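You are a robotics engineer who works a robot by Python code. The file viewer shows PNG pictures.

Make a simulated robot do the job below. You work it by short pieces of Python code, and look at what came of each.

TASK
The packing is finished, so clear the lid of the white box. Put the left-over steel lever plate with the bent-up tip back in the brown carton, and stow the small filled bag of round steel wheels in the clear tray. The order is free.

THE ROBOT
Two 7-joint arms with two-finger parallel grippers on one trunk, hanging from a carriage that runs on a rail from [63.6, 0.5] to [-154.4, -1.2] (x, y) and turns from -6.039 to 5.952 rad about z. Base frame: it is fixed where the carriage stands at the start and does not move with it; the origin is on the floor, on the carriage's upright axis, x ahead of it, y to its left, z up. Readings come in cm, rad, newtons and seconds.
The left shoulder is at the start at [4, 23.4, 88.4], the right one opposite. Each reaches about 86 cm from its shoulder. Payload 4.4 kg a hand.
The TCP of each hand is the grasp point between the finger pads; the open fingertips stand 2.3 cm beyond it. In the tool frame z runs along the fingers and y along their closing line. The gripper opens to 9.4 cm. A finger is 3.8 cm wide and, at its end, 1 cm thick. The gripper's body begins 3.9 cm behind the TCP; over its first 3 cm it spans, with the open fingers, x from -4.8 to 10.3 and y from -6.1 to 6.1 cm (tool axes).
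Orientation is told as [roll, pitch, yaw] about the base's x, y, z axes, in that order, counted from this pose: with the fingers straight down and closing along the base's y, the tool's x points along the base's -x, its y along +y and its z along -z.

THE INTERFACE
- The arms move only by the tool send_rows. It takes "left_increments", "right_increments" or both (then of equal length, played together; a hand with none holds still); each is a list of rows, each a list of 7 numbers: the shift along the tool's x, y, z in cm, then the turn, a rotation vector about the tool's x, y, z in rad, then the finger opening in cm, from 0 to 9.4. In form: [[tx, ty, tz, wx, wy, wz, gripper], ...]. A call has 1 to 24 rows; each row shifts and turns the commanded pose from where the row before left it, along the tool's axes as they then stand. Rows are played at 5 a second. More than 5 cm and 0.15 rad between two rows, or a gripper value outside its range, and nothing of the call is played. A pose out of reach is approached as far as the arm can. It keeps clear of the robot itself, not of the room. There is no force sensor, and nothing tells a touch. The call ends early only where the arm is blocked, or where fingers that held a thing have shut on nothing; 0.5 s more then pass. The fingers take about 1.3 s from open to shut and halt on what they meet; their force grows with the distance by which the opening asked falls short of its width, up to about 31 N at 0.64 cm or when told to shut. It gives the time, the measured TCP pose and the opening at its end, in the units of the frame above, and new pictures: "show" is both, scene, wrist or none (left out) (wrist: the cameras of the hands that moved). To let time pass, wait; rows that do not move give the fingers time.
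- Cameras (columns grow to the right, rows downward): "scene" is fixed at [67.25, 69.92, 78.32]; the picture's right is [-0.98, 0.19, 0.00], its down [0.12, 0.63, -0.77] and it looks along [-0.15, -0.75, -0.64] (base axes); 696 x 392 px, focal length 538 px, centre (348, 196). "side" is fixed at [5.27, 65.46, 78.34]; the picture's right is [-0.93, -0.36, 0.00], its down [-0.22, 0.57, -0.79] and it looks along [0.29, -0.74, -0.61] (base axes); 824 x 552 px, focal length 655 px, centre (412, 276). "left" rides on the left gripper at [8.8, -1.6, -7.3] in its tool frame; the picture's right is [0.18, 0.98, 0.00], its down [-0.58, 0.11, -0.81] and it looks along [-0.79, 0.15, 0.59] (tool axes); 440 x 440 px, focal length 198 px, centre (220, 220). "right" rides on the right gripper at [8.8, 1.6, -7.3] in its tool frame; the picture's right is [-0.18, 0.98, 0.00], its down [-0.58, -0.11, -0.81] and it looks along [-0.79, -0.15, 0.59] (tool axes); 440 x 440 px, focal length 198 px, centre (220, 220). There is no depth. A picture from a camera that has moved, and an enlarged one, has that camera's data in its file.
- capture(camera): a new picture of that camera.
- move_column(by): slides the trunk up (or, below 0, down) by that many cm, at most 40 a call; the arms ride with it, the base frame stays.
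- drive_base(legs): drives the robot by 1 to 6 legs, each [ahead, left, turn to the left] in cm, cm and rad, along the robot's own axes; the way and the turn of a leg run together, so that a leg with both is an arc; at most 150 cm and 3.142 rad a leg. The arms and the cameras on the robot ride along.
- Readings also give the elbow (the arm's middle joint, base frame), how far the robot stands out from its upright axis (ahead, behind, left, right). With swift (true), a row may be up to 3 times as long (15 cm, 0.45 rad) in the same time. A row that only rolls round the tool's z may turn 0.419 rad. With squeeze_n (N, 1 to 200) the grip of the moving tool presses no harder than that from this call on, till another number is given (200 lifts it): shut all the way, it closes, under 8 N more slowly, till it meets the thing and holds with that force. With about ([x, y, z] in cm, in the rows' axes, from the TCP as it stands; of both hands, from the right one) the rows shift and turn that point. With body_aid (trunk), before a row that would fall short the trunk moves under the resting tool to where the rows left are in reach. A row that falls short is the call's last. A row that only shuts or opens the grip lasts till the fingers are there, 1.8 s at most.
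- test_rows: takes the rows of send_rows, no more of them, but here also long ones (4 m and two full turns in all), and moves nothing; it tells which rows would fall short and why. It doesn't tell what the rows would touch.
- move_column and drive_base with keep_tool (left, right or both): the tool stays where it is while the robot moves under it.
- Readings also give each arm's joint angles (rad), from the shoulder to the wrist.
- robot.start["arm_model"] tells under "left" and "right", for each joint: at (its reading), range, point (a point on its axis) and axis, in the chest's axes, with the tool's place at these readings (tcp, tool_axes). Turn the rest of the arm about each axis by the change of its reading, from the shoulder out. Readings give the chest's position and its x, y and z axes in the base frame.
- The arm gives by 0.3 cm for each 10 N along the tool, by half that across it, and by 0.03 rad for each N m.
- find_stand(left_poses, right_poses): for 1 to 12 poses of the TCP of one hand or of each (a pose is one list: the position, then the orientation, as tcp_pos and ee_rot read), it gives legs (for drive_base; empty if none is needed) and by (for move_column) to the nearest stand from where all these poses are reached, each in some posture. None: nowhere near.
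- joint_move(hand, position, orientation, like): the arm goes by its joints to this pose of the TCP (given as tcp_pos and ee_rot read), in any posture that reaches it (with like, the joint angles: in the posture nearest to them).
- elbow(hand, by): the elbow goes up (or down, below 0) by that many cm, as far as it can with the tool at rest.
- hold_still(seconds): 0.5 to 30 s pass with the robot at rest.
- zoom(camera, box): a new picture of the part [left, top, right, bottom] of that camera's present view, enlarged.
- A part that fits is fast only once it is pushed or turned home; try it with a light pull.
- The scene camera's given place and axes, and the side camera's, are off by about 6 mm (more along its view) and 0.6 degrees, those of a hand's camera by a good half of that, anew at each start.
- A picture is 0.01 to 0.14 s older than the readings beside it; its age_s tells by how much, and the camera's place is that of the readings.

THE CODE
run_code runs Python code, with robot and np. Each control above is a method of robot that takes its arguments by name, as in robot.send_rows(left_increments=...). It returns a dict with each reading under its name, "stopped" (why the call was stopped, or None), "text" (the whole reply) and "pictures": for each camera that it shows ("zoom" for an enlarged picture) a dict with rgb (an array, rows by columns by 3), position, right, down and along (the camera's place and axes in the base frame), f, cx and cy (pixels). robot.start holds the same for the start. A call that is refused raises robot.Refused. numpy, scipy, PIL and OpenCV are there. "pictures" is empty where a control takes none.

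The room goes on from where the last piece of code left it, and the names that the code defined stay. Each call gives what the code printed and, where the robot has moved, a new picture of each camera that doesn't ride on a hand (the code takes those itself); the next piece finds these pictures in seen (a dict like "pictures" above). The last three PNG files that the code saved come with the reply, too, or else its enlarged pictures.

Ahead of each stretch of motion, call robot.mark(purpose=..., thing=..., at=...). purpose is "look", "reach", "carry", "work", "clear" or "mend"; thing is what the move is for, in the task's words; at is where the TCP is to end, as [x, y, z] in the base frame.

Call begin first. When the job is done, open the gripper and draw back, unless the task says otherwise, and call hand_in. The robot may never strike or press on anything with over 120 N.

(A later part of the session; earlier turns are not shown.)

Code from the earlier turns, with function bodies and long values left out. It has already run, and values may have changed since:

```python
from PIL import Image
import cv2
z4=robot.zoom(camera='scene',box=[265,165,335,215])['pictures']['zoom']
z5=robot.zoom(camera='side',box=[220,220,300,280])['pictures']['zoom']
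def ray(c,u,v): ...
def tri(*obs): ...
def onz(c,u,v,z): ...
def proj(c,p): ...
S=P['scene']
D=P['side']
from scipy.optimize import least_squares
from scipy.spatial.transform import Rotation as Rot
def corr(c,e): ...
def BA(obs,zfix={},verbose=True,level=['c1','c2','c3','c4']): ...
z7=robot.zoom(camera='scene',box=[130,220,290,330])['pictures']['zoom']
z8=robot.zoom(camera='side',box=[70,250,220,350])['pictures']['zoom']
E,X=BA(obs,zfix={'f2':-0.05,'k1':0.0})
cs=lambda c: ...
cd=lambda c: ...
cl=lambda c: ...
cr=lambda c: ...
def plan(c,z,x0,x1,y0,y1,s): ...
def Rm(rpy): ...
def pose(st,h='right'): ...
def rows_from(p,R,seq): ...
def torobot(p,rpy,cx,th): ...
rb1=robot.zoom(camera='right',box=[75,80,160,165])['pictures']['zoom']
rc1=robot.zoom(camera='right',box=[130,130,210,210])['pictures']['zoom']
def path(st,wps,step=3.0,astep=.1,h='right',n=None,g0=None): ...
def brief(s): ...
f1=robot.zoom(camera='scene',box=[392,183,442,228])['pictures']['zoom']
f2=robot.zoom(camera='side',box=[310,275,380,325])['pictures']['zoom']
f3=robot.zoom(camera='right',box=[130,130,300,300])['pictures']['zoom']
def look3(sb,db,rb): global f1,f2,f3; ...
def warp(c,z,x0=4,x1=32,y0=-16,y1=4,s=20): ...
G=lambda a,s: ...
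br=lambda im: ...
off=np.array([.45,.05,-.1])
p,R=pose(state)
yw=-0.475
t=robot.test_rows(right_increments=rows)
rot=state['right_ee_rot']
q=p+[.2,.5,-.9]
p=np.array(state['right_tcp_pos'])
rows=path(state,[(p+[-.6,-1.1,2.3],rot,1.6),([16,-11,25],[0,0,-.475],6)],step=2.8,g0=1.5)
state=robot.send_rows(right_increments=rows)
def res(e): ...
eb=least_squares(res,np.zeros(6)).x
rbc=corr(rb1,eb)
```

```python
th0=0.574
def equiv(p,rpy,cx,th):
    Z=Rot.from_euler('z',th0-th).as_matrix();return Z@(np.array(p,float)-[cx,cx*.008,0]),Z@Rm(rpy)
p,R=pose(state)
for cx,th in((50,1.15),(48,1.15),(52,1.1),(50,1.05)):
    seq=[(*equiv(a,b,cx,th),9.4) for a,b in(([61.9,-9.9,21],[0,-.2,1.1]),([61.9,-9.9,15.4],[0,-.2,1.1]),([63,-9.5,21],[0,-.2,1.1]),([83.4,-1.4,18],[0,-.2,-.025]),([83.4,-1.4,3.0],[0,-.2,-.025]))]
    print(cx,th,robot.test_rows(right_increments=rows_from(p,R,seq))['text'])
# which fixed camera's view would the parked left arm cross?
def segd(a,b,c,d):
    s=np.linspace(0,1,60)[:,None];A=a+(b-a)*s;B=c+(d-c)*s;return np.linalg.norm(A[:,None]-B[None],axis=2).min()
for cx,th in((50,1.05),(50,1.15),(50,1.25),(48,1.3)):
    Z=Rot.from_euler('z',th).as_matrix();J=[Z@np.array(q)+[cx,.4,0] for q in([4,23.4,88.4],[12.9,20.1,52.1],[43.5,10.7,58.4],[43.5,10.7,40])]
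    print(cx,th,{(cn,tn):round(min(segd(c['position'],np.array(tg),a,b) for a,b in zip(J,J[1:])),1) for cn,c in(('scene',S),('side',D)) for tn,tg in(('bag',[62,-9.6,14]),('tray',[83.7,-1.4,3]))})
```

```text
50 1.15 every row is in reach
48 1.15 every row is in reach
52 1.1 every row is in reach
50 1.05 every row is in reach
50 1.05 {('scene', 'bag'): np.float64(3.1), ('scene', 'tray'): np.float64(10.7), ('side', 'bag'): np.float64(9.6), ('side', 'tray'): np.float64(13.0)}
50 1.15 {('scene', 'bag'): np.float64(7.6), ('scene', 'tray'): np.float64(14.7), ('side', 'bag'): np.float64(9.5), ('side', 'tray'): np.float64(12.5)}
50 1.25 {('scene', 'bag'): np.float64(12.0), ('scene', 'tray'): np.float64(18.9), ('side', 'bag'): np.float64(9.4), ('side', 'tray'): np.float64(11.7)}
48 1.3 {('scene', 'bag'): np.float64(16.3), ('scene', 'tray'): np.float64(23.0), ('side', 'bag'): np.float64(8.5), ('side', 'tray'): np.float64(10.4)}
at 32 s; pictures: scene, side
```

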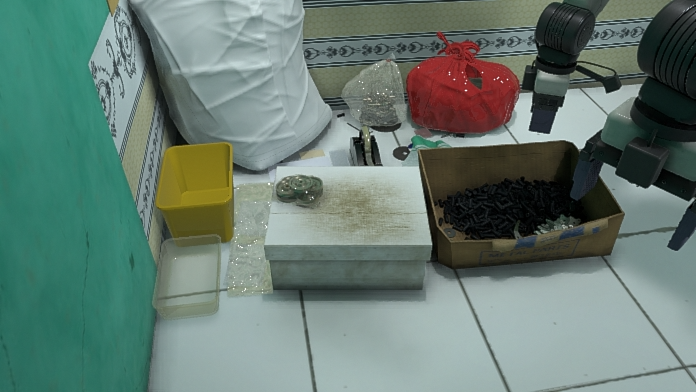

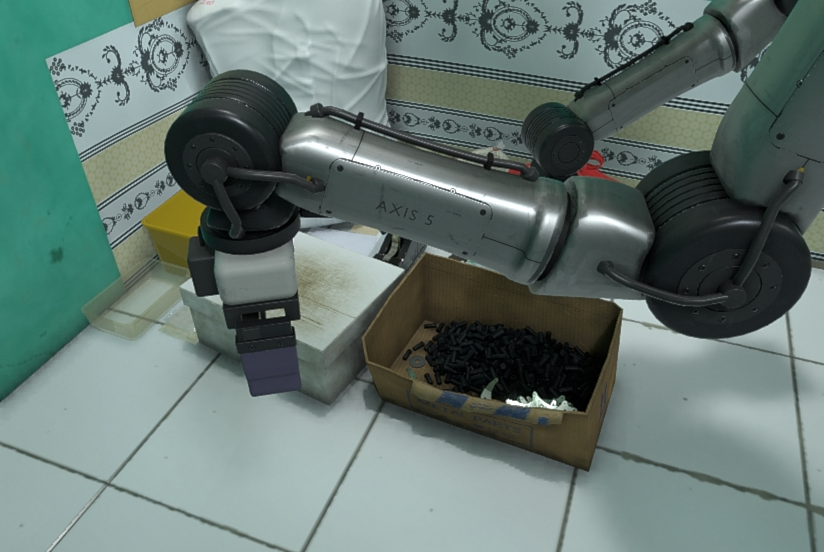

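```python
tn=0.63
v=Rot.from_euler('z',-(th0+tn/2)).as_matrix()@np.array([50,.4,0])/np.sinc(tn/2/np.pi)
print(v)
robot.mark(purpose='reach',thing='bag of round steel wheels',at=[61.9,-9.9,15.4])
state=robot.drive_base(legs=[[float(v[0]),float(v[1]),tn]]);print(state['text'])
r5=robot.capture(camera='right')['pictures']['right'];st5=state
rt5=robot.zoom(camera='right',box=[60,20,300,260])['pictures']['zoom']
Image.fromarray(np.hstack([r5['rgb'],rt5['rgb']])).resize((1760,880),Image.LANCZOS).save('z0.png')
```

```text
[ 32.35239555 -39.21533555   0.        ]
t: 35.5
left_tcp_pos: [56.62, 44.83, 42.22]
left_ee_rot: [-0.002, 0.0, 1.184]
left_width: 9.39
left_joint angles: [0.159, -0.065, -0.291, 1.695, -0.016, -1.866, 0.293]
left_elbow: [35.94, 19.63, 52.06]
right_tcp_pos: [69.53, 0.47, 24.94]
right_ee_rot: [0.007, 0.0, 0.132]
right_width: 5.96
right_joint angles: [-0.771, -0.124, -0.044, 1.836, -0.131, -1.061, 1.059]
right_elbow: [60.04, -24.75, 59.8]
trunk travel left (down, up): [-2.1, 74.9]
robot x, y, heading: [49.66, 0.57, 1.182]
stands out: [48.4, 26.7, 29.4, 29.9]
chest position: [50.13, 0.44, 88.31]
chest axes: [[0.3786, 0.9256, 0.0002], [-0.9256, 0.3786, -0.0008], [-0.0008, 0.0002, 1.0]]
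at 36 s; pictures: scene, side, z0.png
```

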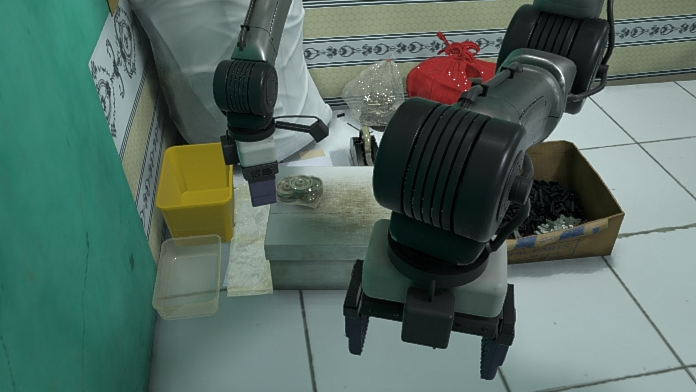

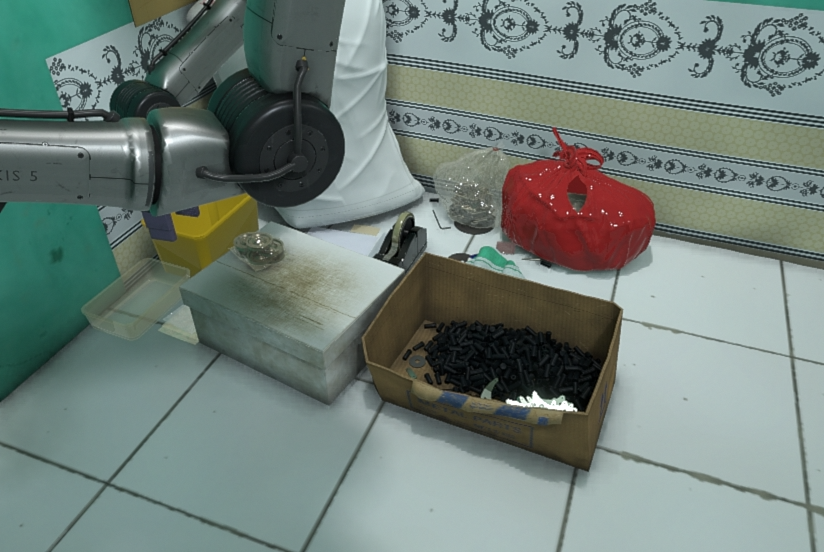

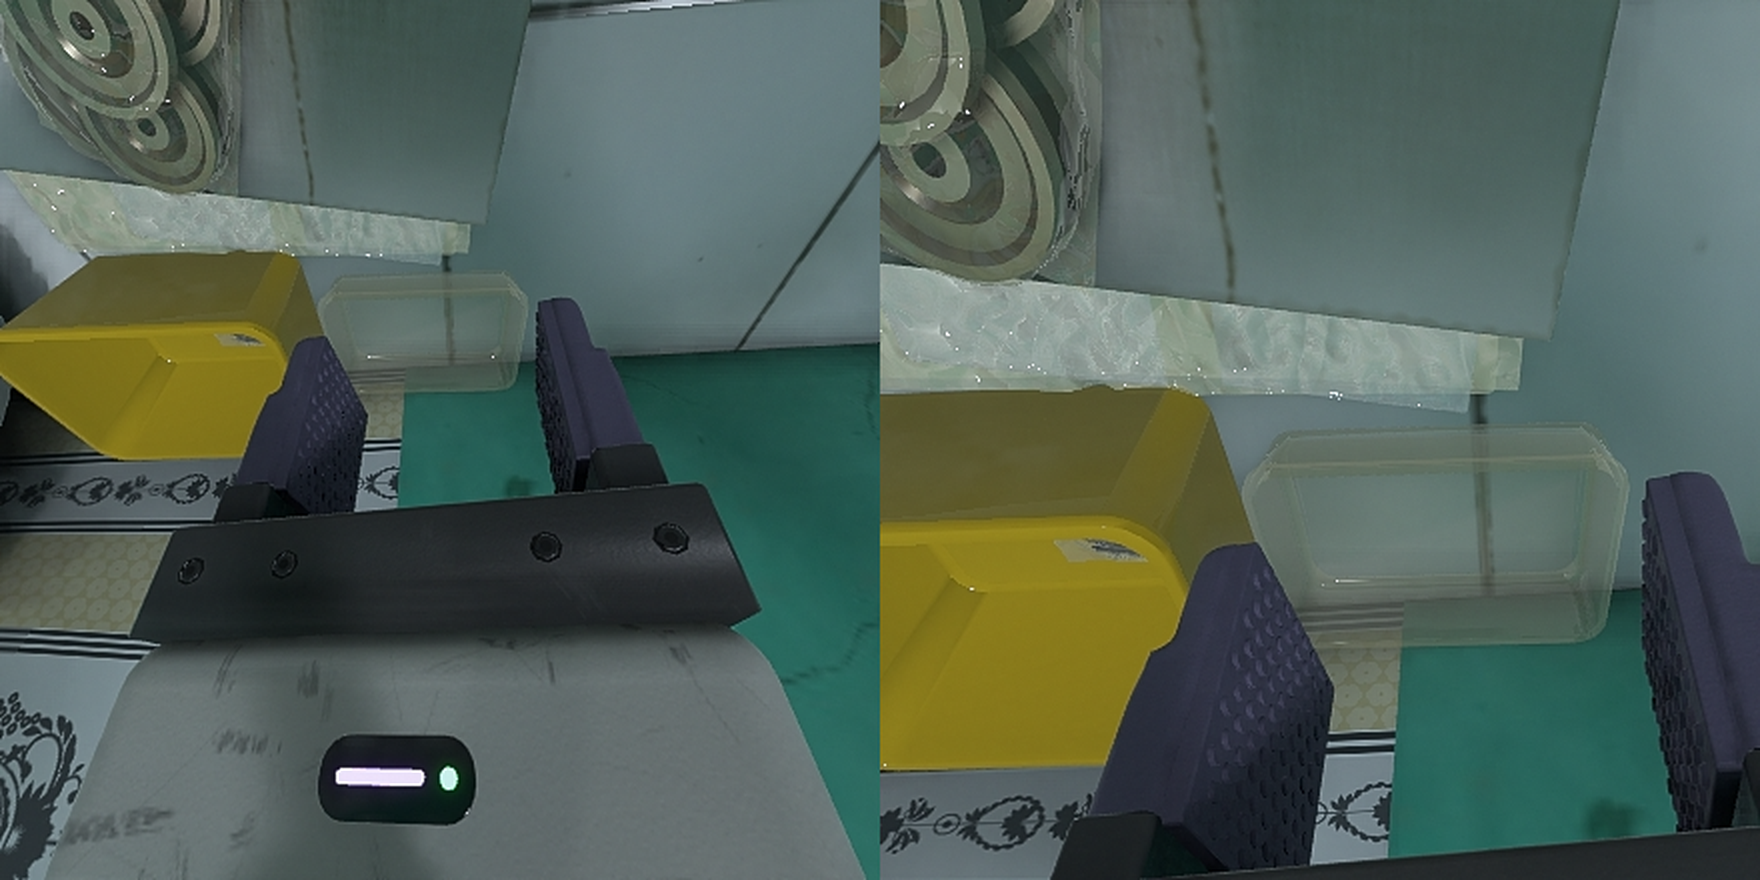

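```python
rpyB=[0,-.2,1.1];RB=Rm(rpyB);GB=np.array([61.94,-9.88,15.4]);off2=np.array([.3,0,-.1])
pre=GB+off2-4.2*RB[:,2];print(pre)
rows=path(state,[(pre+[1.2,1.6,2.6],[0,-.17,.93],9.4),(pre,rpyB,9.4)],step=2.4,astep=.11)
t=robot.test_rows(right_increments=rows);print(t['text'])
if 'every row' in t['text']:
    state=robot.send_rows(right_increments=rows);brief(state);st6=state
    look3([250,140,350,215],[205,195,325,285],[70,70,370,370])
```

```text
[ 61.86151432 -10.62363339  19.41627963]
rows 11 max step 1.67 0.117
every row is in reach
{'stopped': None, 't': 38.2, 'right_tcp_pos': [61.59, -10.72, 19.33], 'right_ee_rot': [0.005, -0.2, 1.097], 'right_width': 9.41, 'right_elbow': [64.03, -30.78, 62.91], 'right_joint angles': [-0.902, 0.059, -0.321, 1.508, -0.597, -0.501, 0.822], 'chest position': [50.07, 0.43, 88.4]}
at 38 s; pictures: scene, side, z0.png, z1.png, z2.png
```

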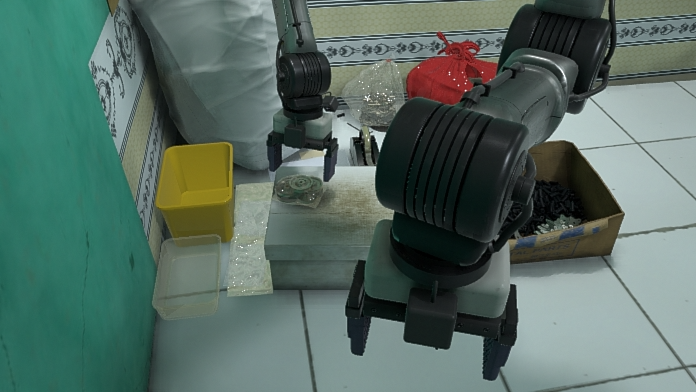

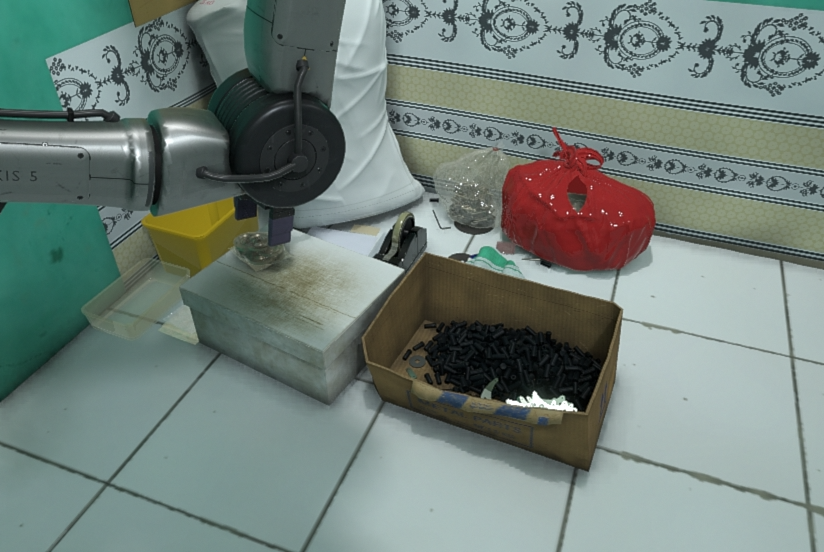

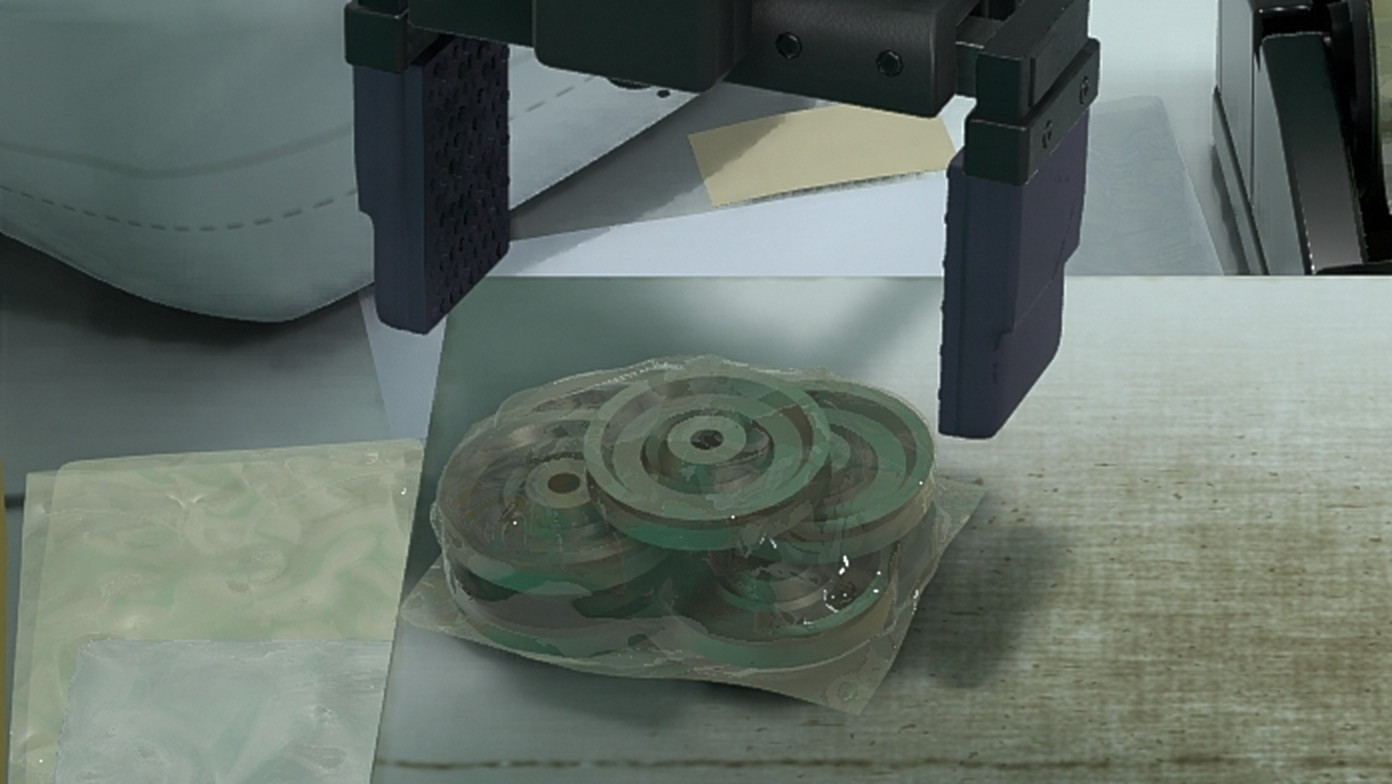

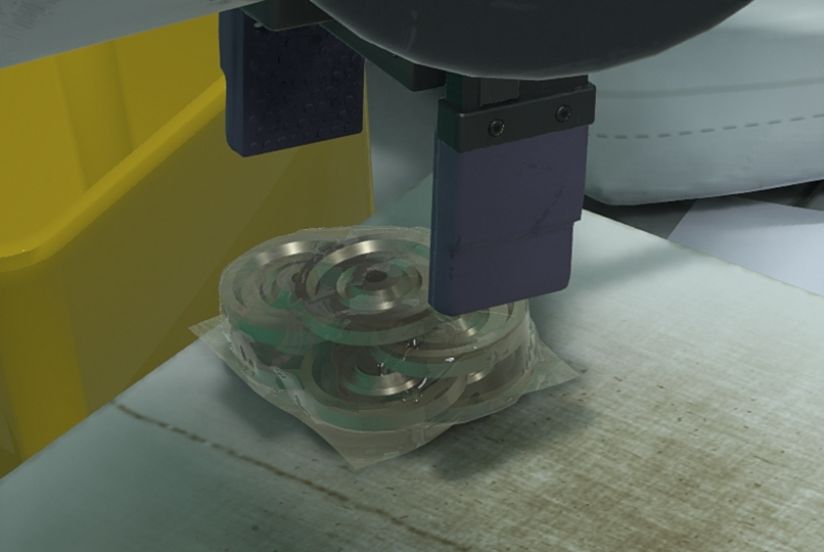

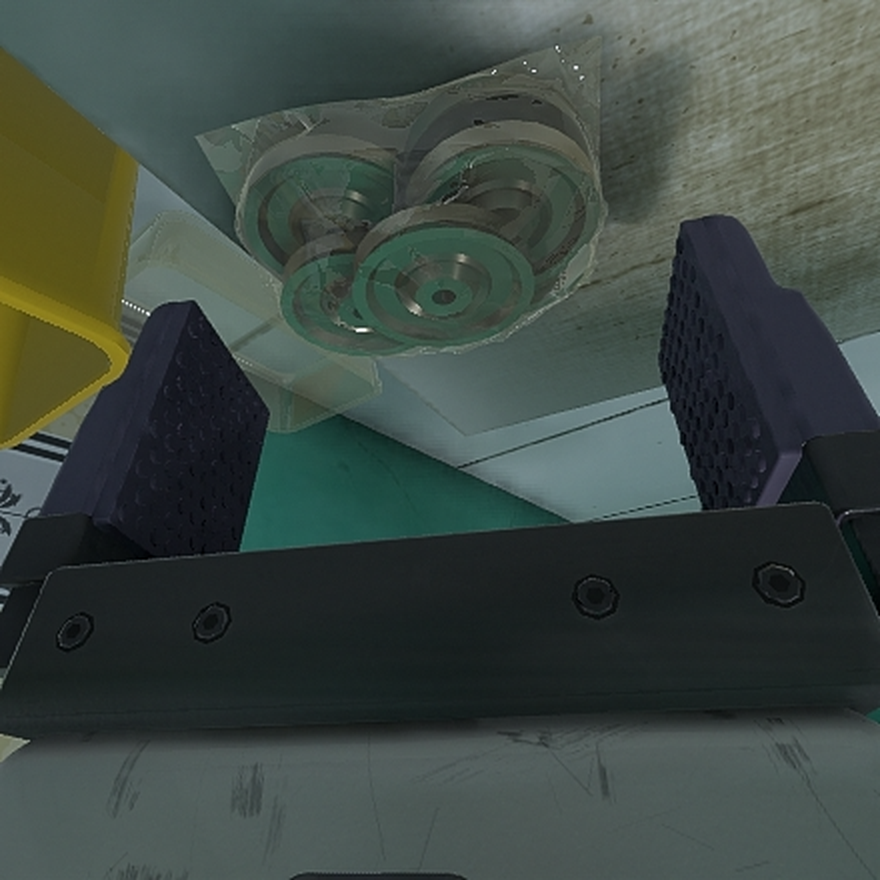

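```python
p,R=pose(state)
a,ea=tri((cs(f1),426/2,334/2),(cd(f2),244,157));b,eb_=tri((cs(f1),939/2,432/2),(cd(f2),429,302));a2,e3=tri((cs(f1),509/2,248/2),(cd(f2),362,131))
print(a,ea,b,eb_,a2,e3,np.linalg.norm(a-b),np.arctan2((b-a)[1],(b-a)[0])-np.pi/2)
T=(a+b)/2+R@[1.8,0,-2.24];print('TCP by vision',T,'reading',p)
k1,_=tri((cs(f1),860/2,714/2),(cd(f2),353,470));k2,_=tri((cs(f1),985/2,487/2),(cd(f2),584,375));k3,_=tri((cs(f1),390/2,618/2),(cd(f2),187,327))
pts=[(X['bagtop'],443,297),(k2,601,35),(X['c2'],466,436),(a,270,412),(a2,192,300),(b,659,358)]
def res(e):return np.r_[np.concatenate([proj(corr(f3,e),q)-[u/2,v/2] for q,u,v in pts]),e[:3]/.6,e[3:]/.01]
s=least_squares(res,np.zeros(6));c6=corr(f3,s.x);print(s.x.round(3),s.fun.round(1))
k4=onz(c6,194/2,136/2,(k1[2]+k2[2]+k3[2])/3)
for k in(k1,k2,k3,k4):print(k,(R.T@(k-T)).round(2))
cen=(k1+k2+k3+k4)/4;print('centre',cen,(R.T@(cen-T)).round(2))
ims=[]
for h in(13.3,14.2,15.0):
    im=plan(c6,h,55,69,-16,-3,40)
    for sy in(-1,1):
        q=[GB+RB@[sx*1.9,sy*4.7,1.5] for sx in(-1,1)]
        cv2.line(im,*[(int((w[0]-55)*40),int((-3-w[1])*40)) for w in q],(255,255,0),2)
    ims.append(im)
Image.fromarray(np.hstack(ims)).save('z0.png')
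```

```text
[ 66.5  -10.83  17.64] [0.01, 0.01] [58.01 -6.47 17.71] [0.03, 0.03] [ 64.83 -14.04  16.96] [0.01, 0.01] 9.544349113480711 1.0963712531825296
TCP by vision [ 61.2570099  -10.62089126  19.5127169 ] reading [ 61.59 -10.72  19.33]
[ 0.204 -0.031 -0.136  0.008  0.006 -0.   ] [ 0.4  0.8 -1.6 -3.5 -0.8  0.4  0.1 -0.6  2.7  0.1 -1.2  3.6  0.3 -0.1
 -0.2  0.8  0.6 -0. ]
[59.79 -4.43 13.21] [-3.49  4.09  7.16]
[ 56.63 -11.09  12.6 ] [3.85 3.87 6.29]
[67.67 -8.47 13.18] [-3.49 -4.76  7.14]
[ 64.63 -14.85  13.  ] [ 3.47 -4.96  5.92]
centre [62.18   -9.71   12.9975] [ 0.09 -0.44  6.63]
at 38 s; pictures: z0.png
```

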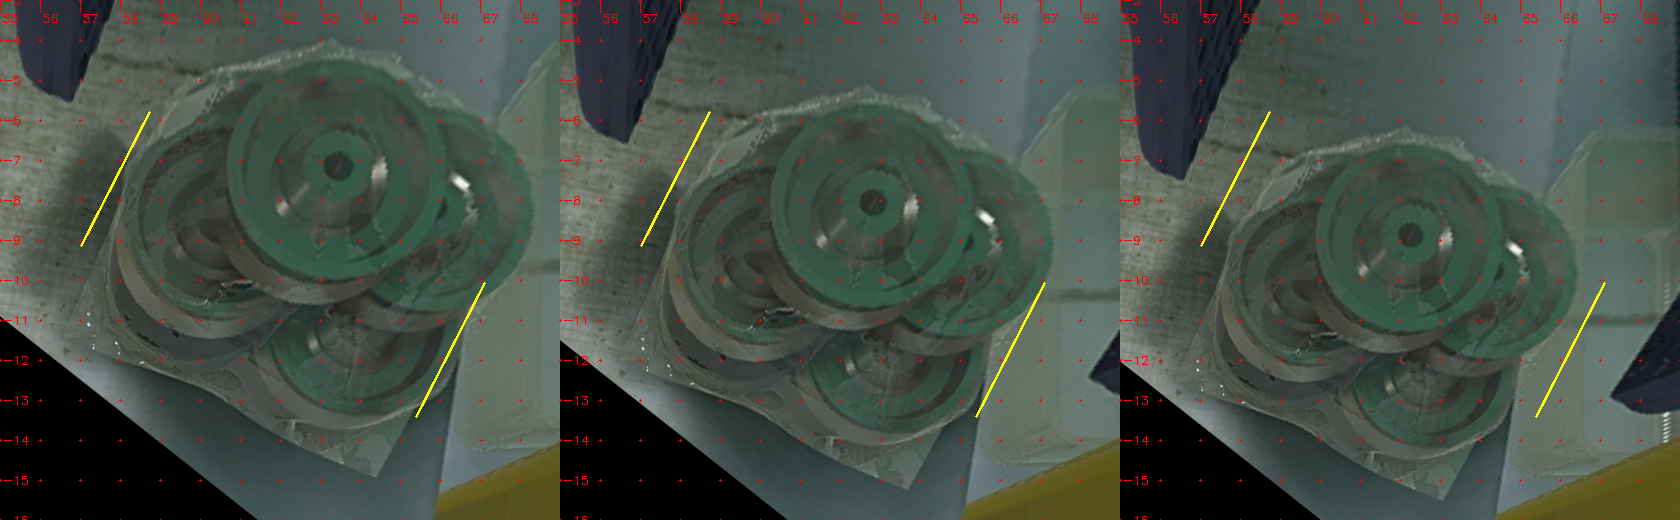

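```python
state=robot.send_rows(right_increments=[[0,-.17,.6,0,0,0,9.4],[0,-.08,1.0,0,0,0,9.4],[0,0,1.1,0,0,0,9.4],[0,0,1.0,0,0,0,9.4],[0,0,.5,0,0,0,9.4]]);brief(state)
look3([250,150,350,225],[205,200,325,290],[70,70,370,370])
```

```text
{'stopped': None, 't': 39.5, 'right_tcp_pos': [62.27, -10.09, 15.2], 'right_ee_rot': [0.003, -0.2, 1.097], 'right_width': 9.41, 'right_elbow': [64.13, -27.54, 60.37], 'right_joint angles': [-0.798, 0.024, -0.284, 1.323, -0.627, -0.417, 0.845], 'chest position': [50.09, 0.43, 88.4]}
at 40 s; pictures: scene, side, z0.png, z1.png, z2.png
```

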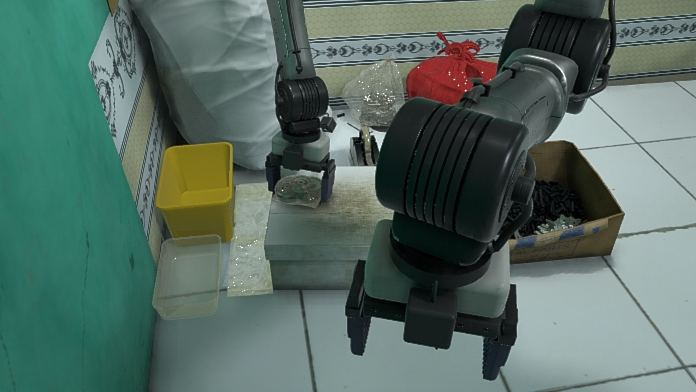

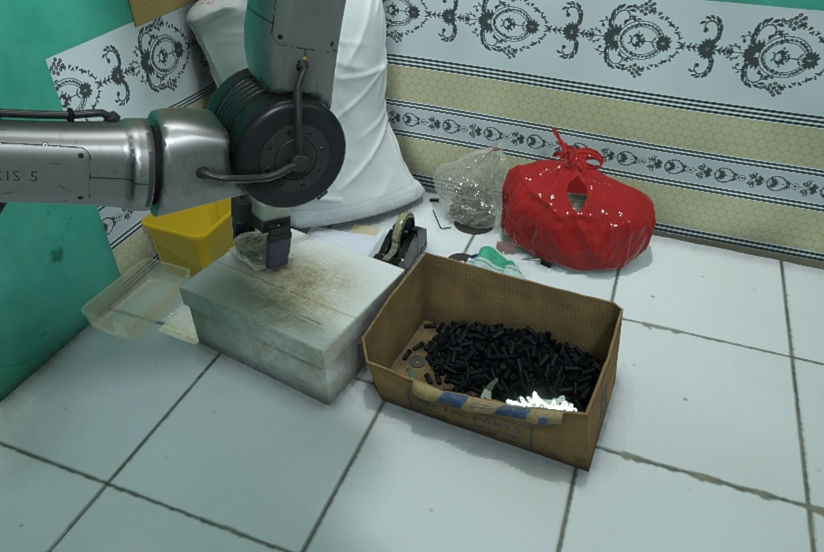

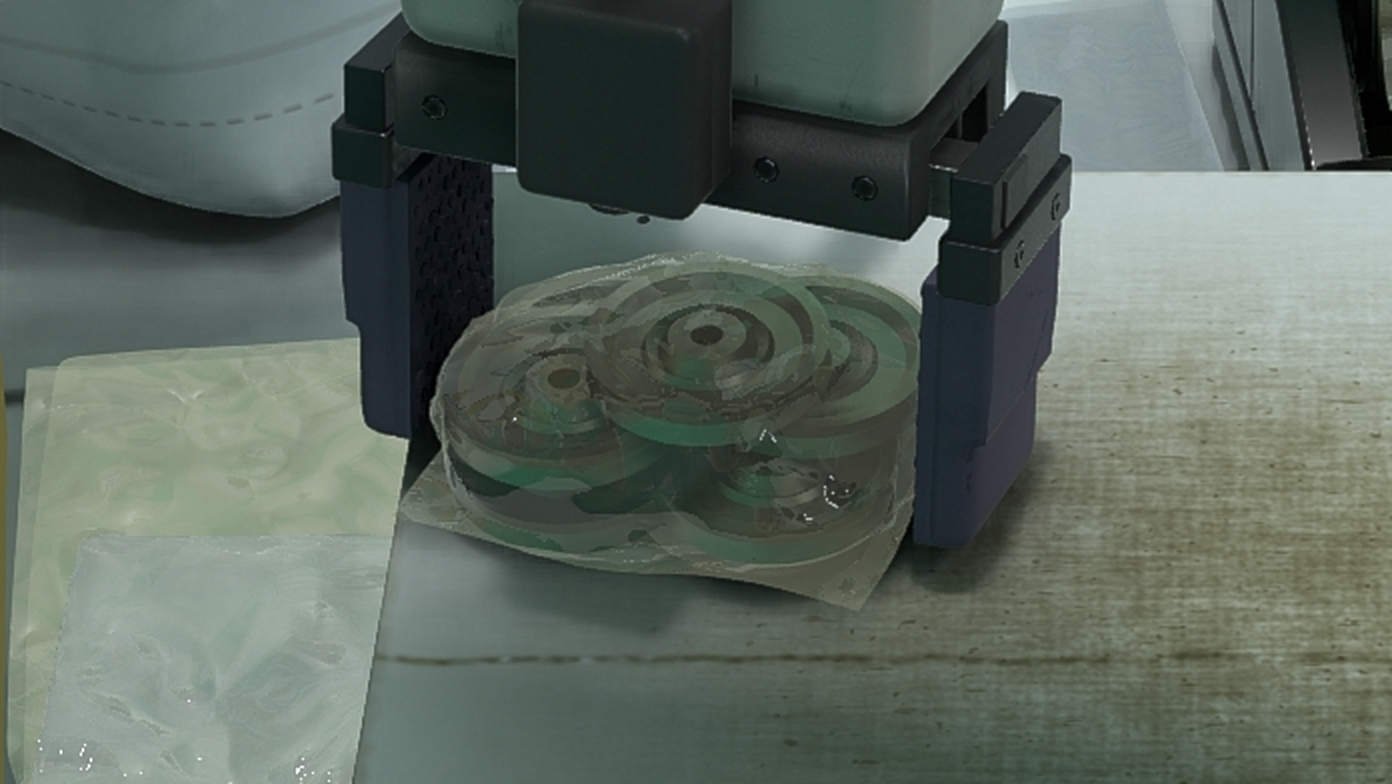

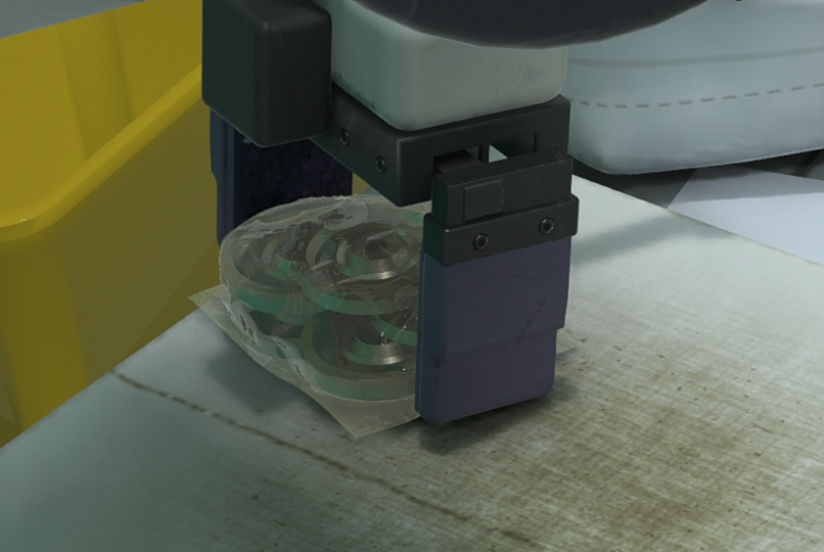

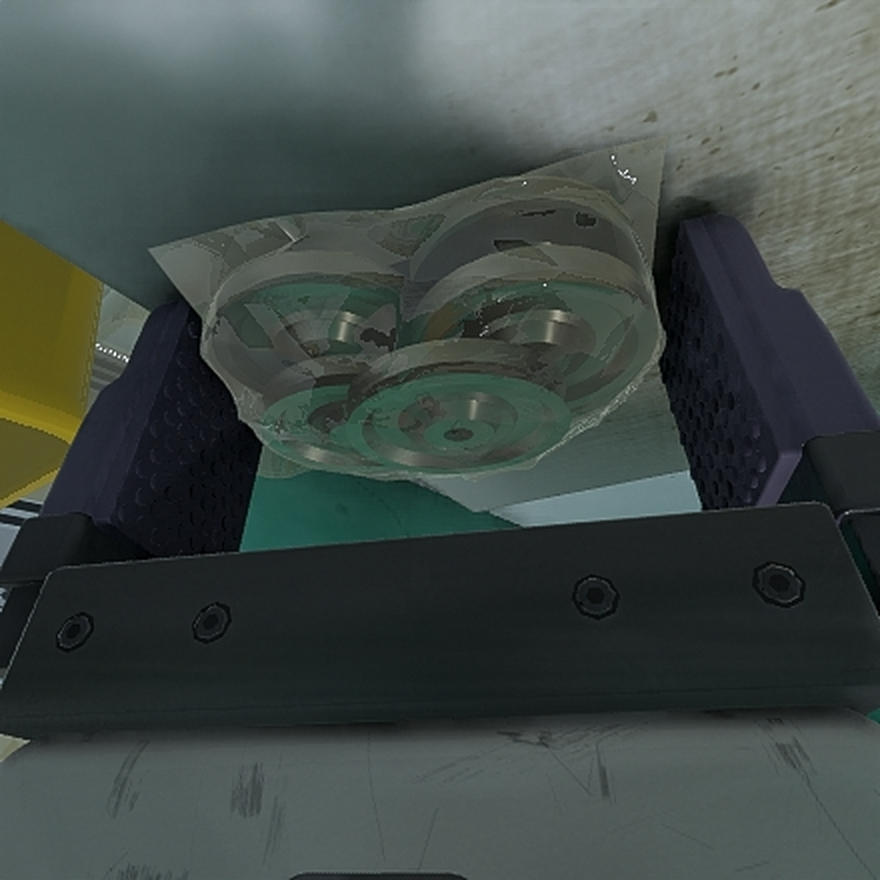

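```python
state=robot.send_rows(right_increments=[[0,0,0,0,0,0,0]]*2);brief(state);stG=state
g3=robot.zoom(camera='right',box=[70,70,370,370])['pictures']['zoom']
if state['right_width']>7.5:
    robot.mark(purpose='carry',thing='bag of round steel wheels',at=[83.7,-1.5,3.0])
    p=np.array(state['right_tcp_pos']);rot=state['right_ee_rot']
    state=robot.send_rows(right_increments=path(state,[(p+[0.3,0.3,3.5],rot,0)],step=1.2,g0=0));brief(state)
look3([250,140,350,215],[205,195,325,285],[70,70,370,370])
Image.fromarray(np.hstack([g3['rgb'],f3['rgb']])).resize((1760,880),Image.LANCZOS).save('z2.png')
```

```text
{'stopped': None, 't': 43.1, 'right_tcp_pos': [62.25, -10.05, 15.24], 'right_ee_rot': [0.003, -0.197, 1.099], 'right_width': 0.77, 'right_elbow': [63.99, -27.68, 60.2], 'right_joint angles': [-0.798, 0.028, -0.288, 1.326, -0.616, -0.422, 0.841], 'chest position': [50.08, 0.41, 88.4]}
at 43 s; pictures: scene, side, z0.png, z1.png, z2.png
```

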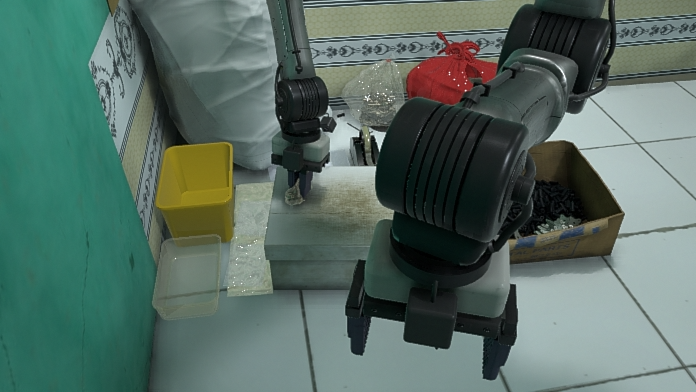

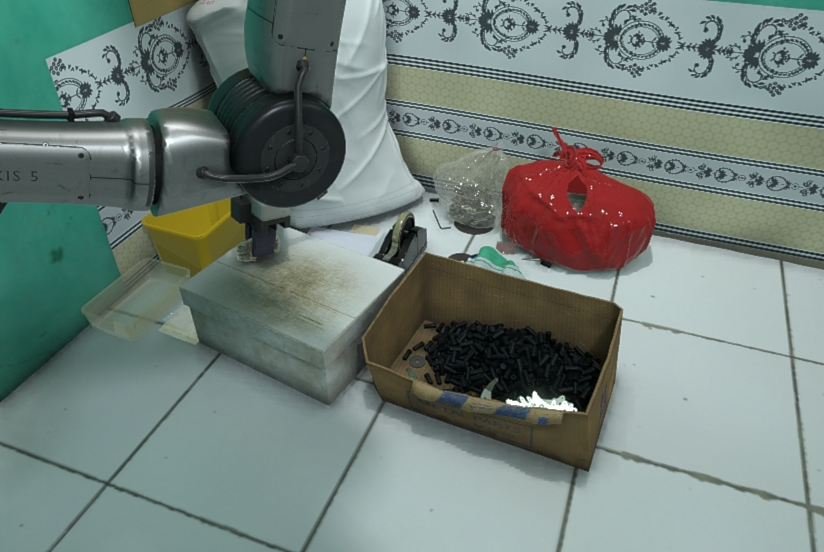

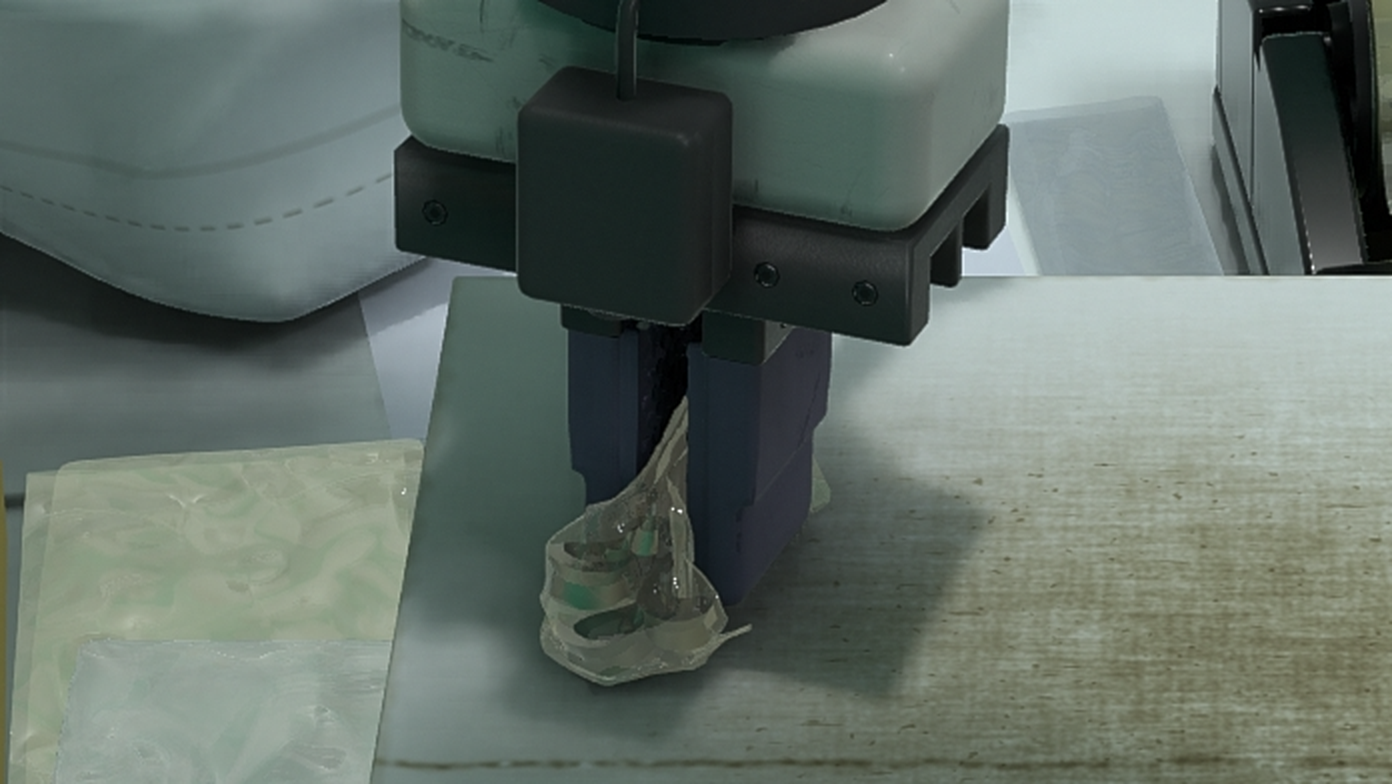

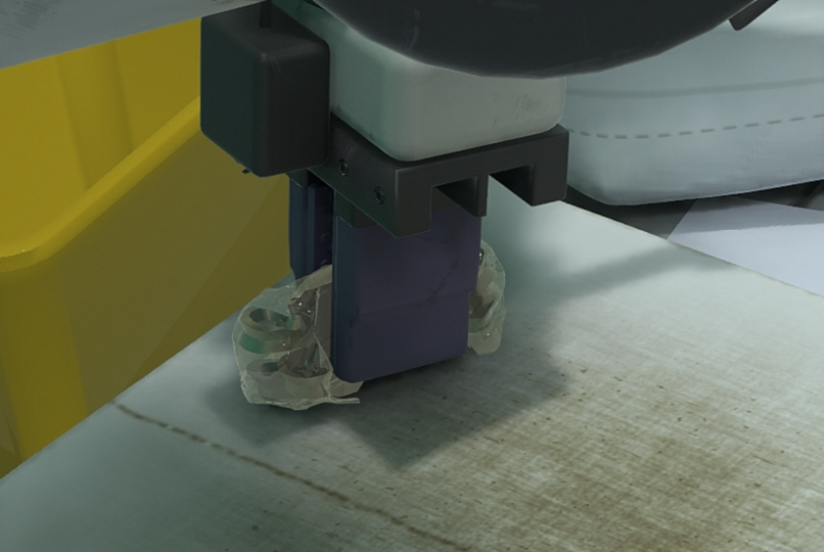

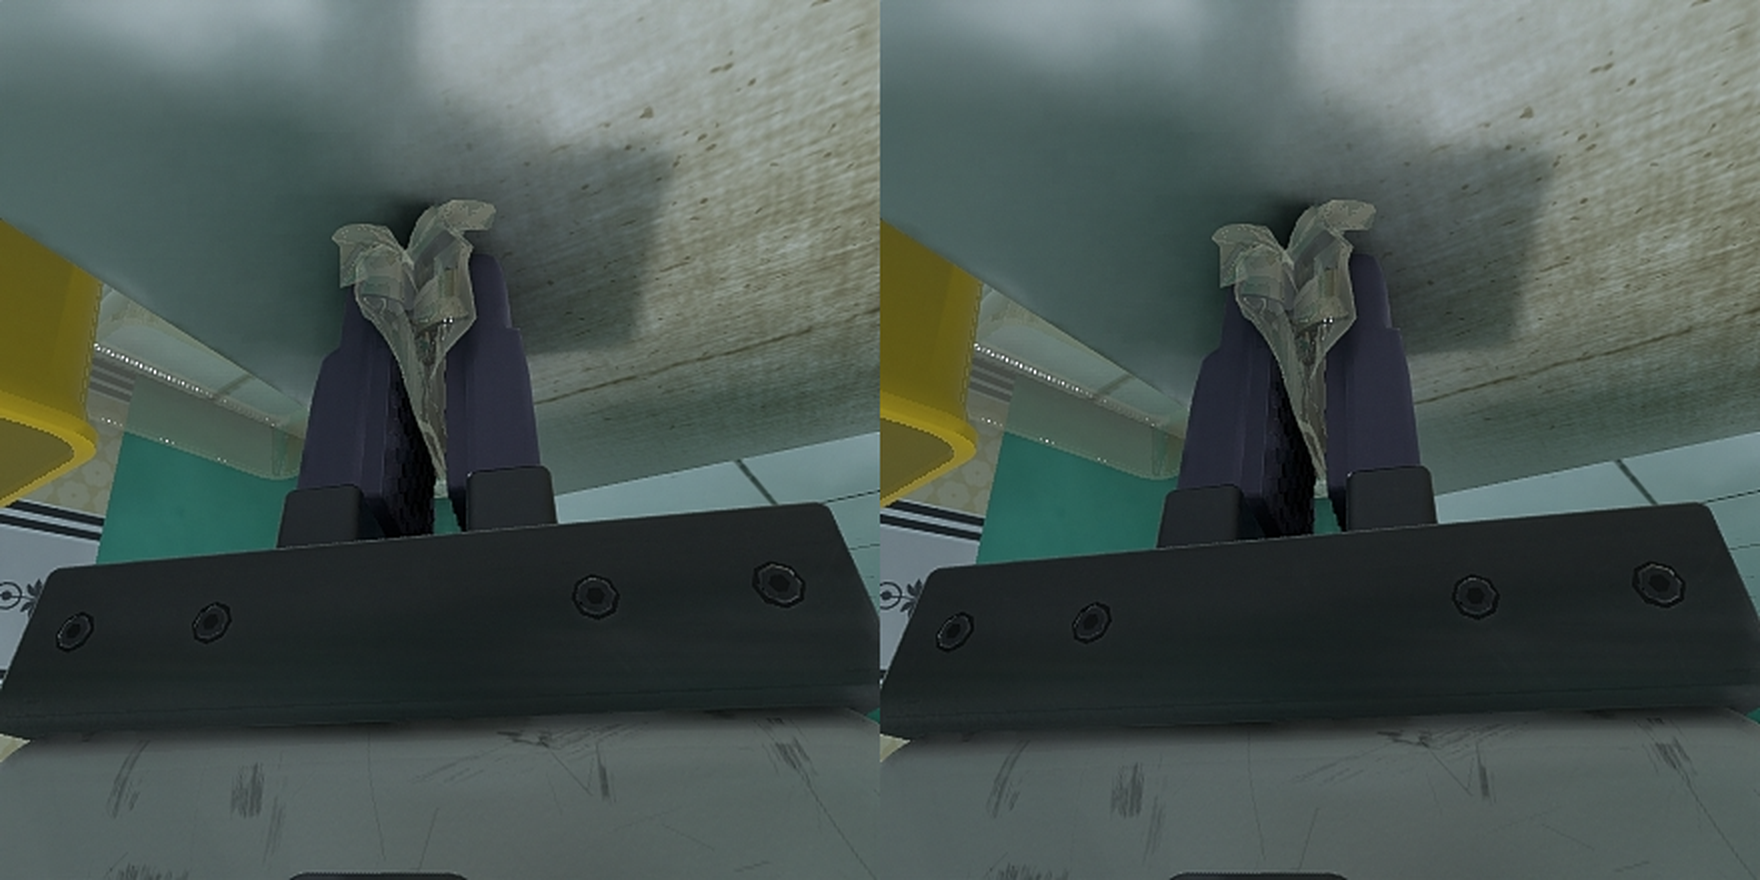

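```python
robot.mark(purpose='mend',thing='bag of round steel wheels',at=[62.25,-10.05,15.24])
state=robot.send_rows(right_increments=[[0,0,0,0,0,0,g] for g in(1.4,2.2,3.0,3.8)]);brief(state)
look3([250,150,350,225],[205,200,325,290],[70,70,370,370])
```

```text
{'stopped': None, 't': 44.9, 'right_tcp_pos': [62.27, -10.06, 15.24], 'right_ee_rot': [0.005, -0.195, 1.1], 'right_width': 3.79, 'right_elbow': [63.99, -27.68, 60.2], 'right_joint angles': [-0.798, 0.028, -0.288, 1.326, -0.614, -0.424, 0.84], 'chest position': [50.09, 0.41, 88.4]}
at 45 s; pictures: scene, side, z0.png, z1.png, z2.png
```

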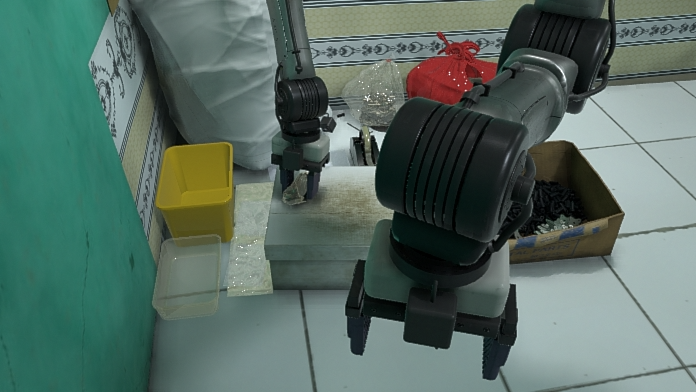

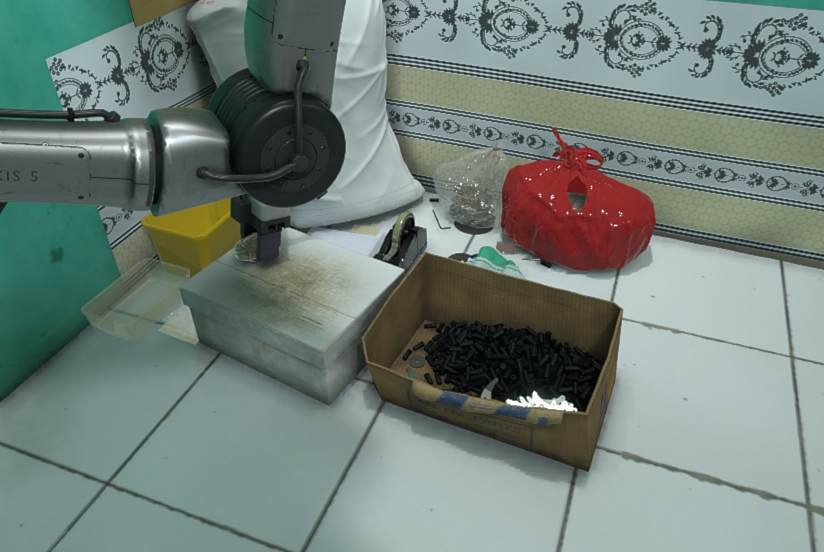

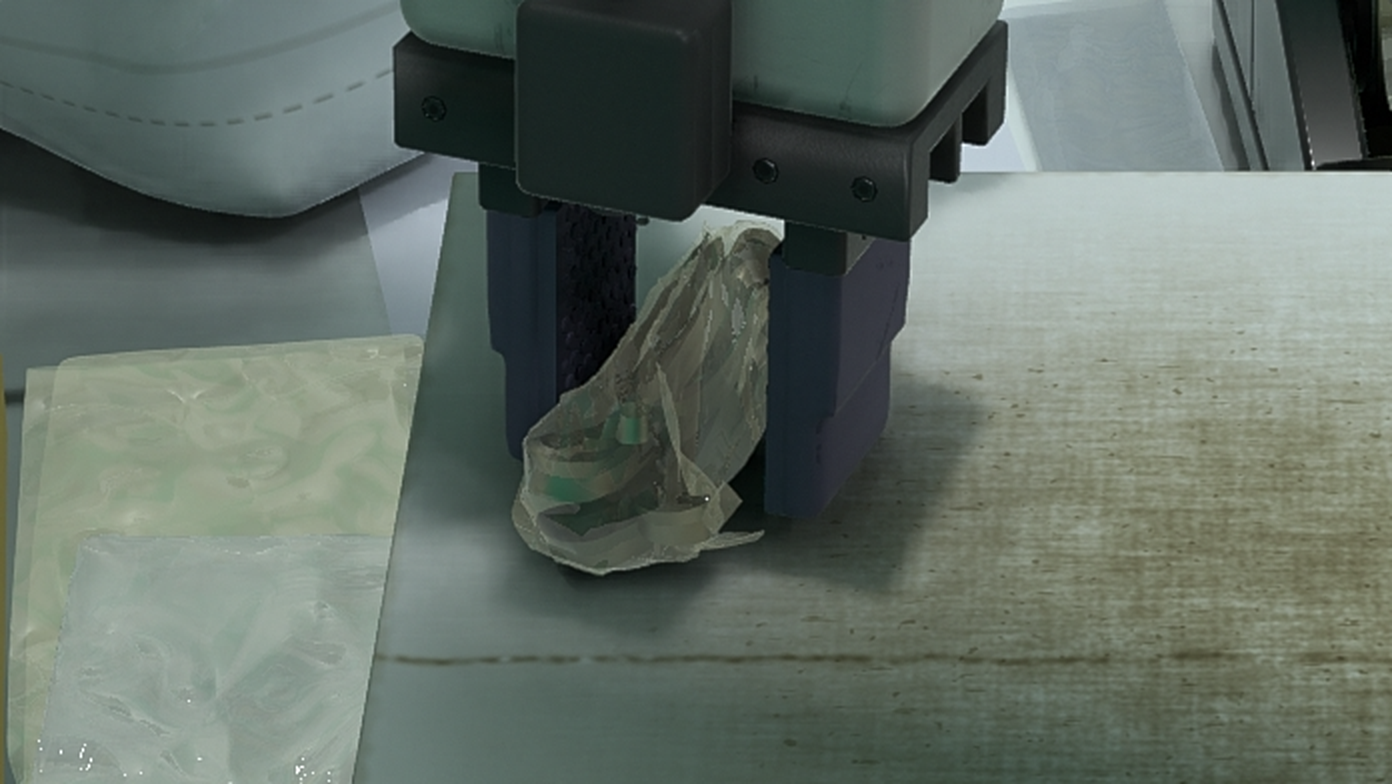

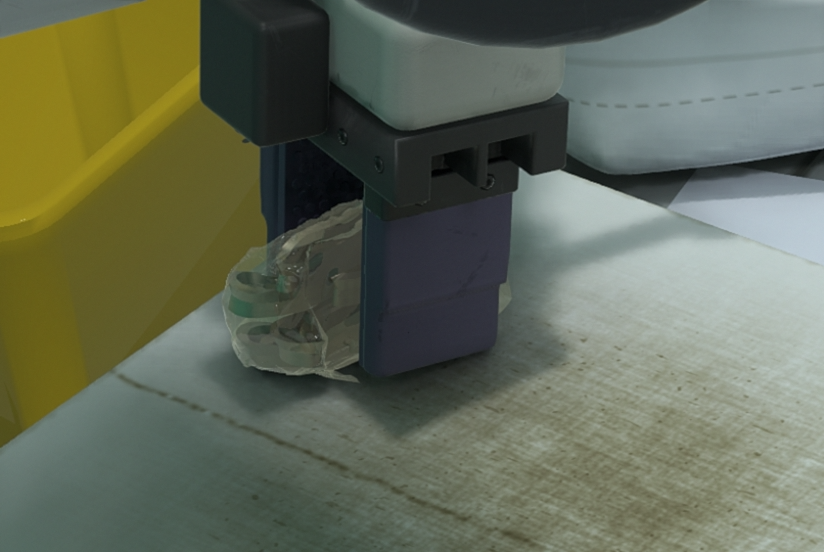

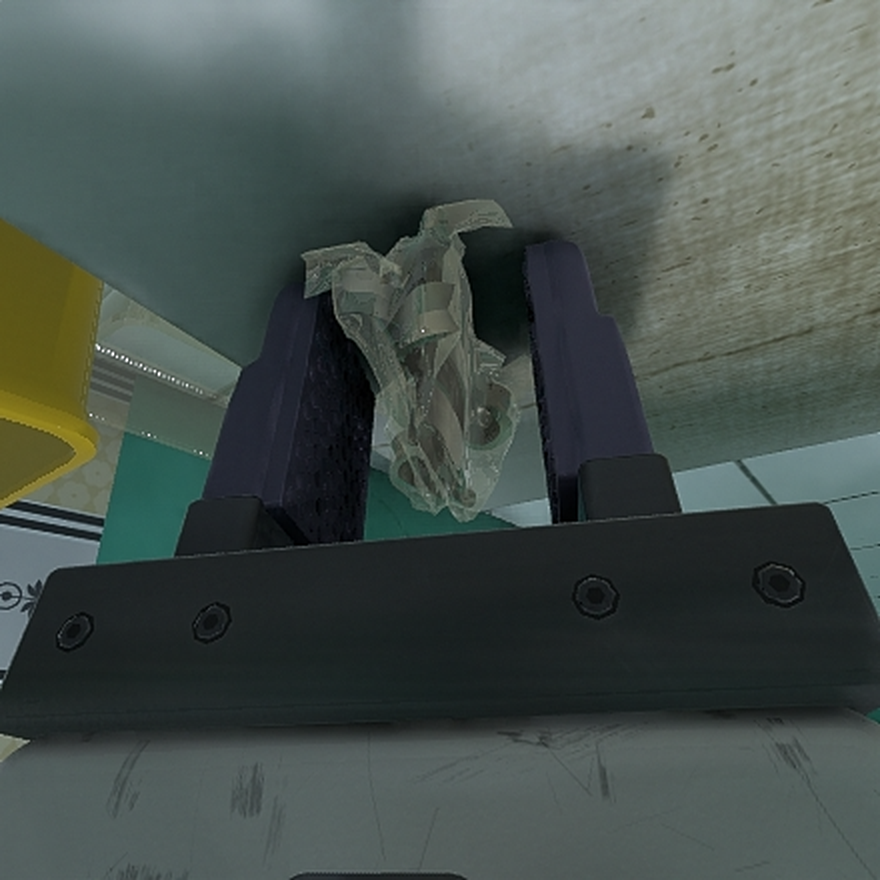

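```python
p,R=pose(state);T=p-np.array([.33,-.1,-.18])
fr,e=tri((cs(f1),560/2,560/2),(cd(f2),232,348));print('front',fr,e,R.T@(fr-T))
tp,e=tri((cs(f1),763/2,535/2),(cd(f2),359,381));print('corner',tp,e,R.T@(tp-T))
r=robot.capture(camera='right');print(r['text'])
look3([265,160,335,215],[220,210,305,275],[150,110,300,270])
```

```text
front [64.83 -6.42 13.47] [0.03, 0.03] [-4.00328541 -0.98373862  2.77347512]
corner [61.2  -6.95 13.01] [0.02, 0.02] [-1.83541696  2.01069717  2.82915915]
taken
at 45 s; pictures: z0.png, z1.png, z2.png
```

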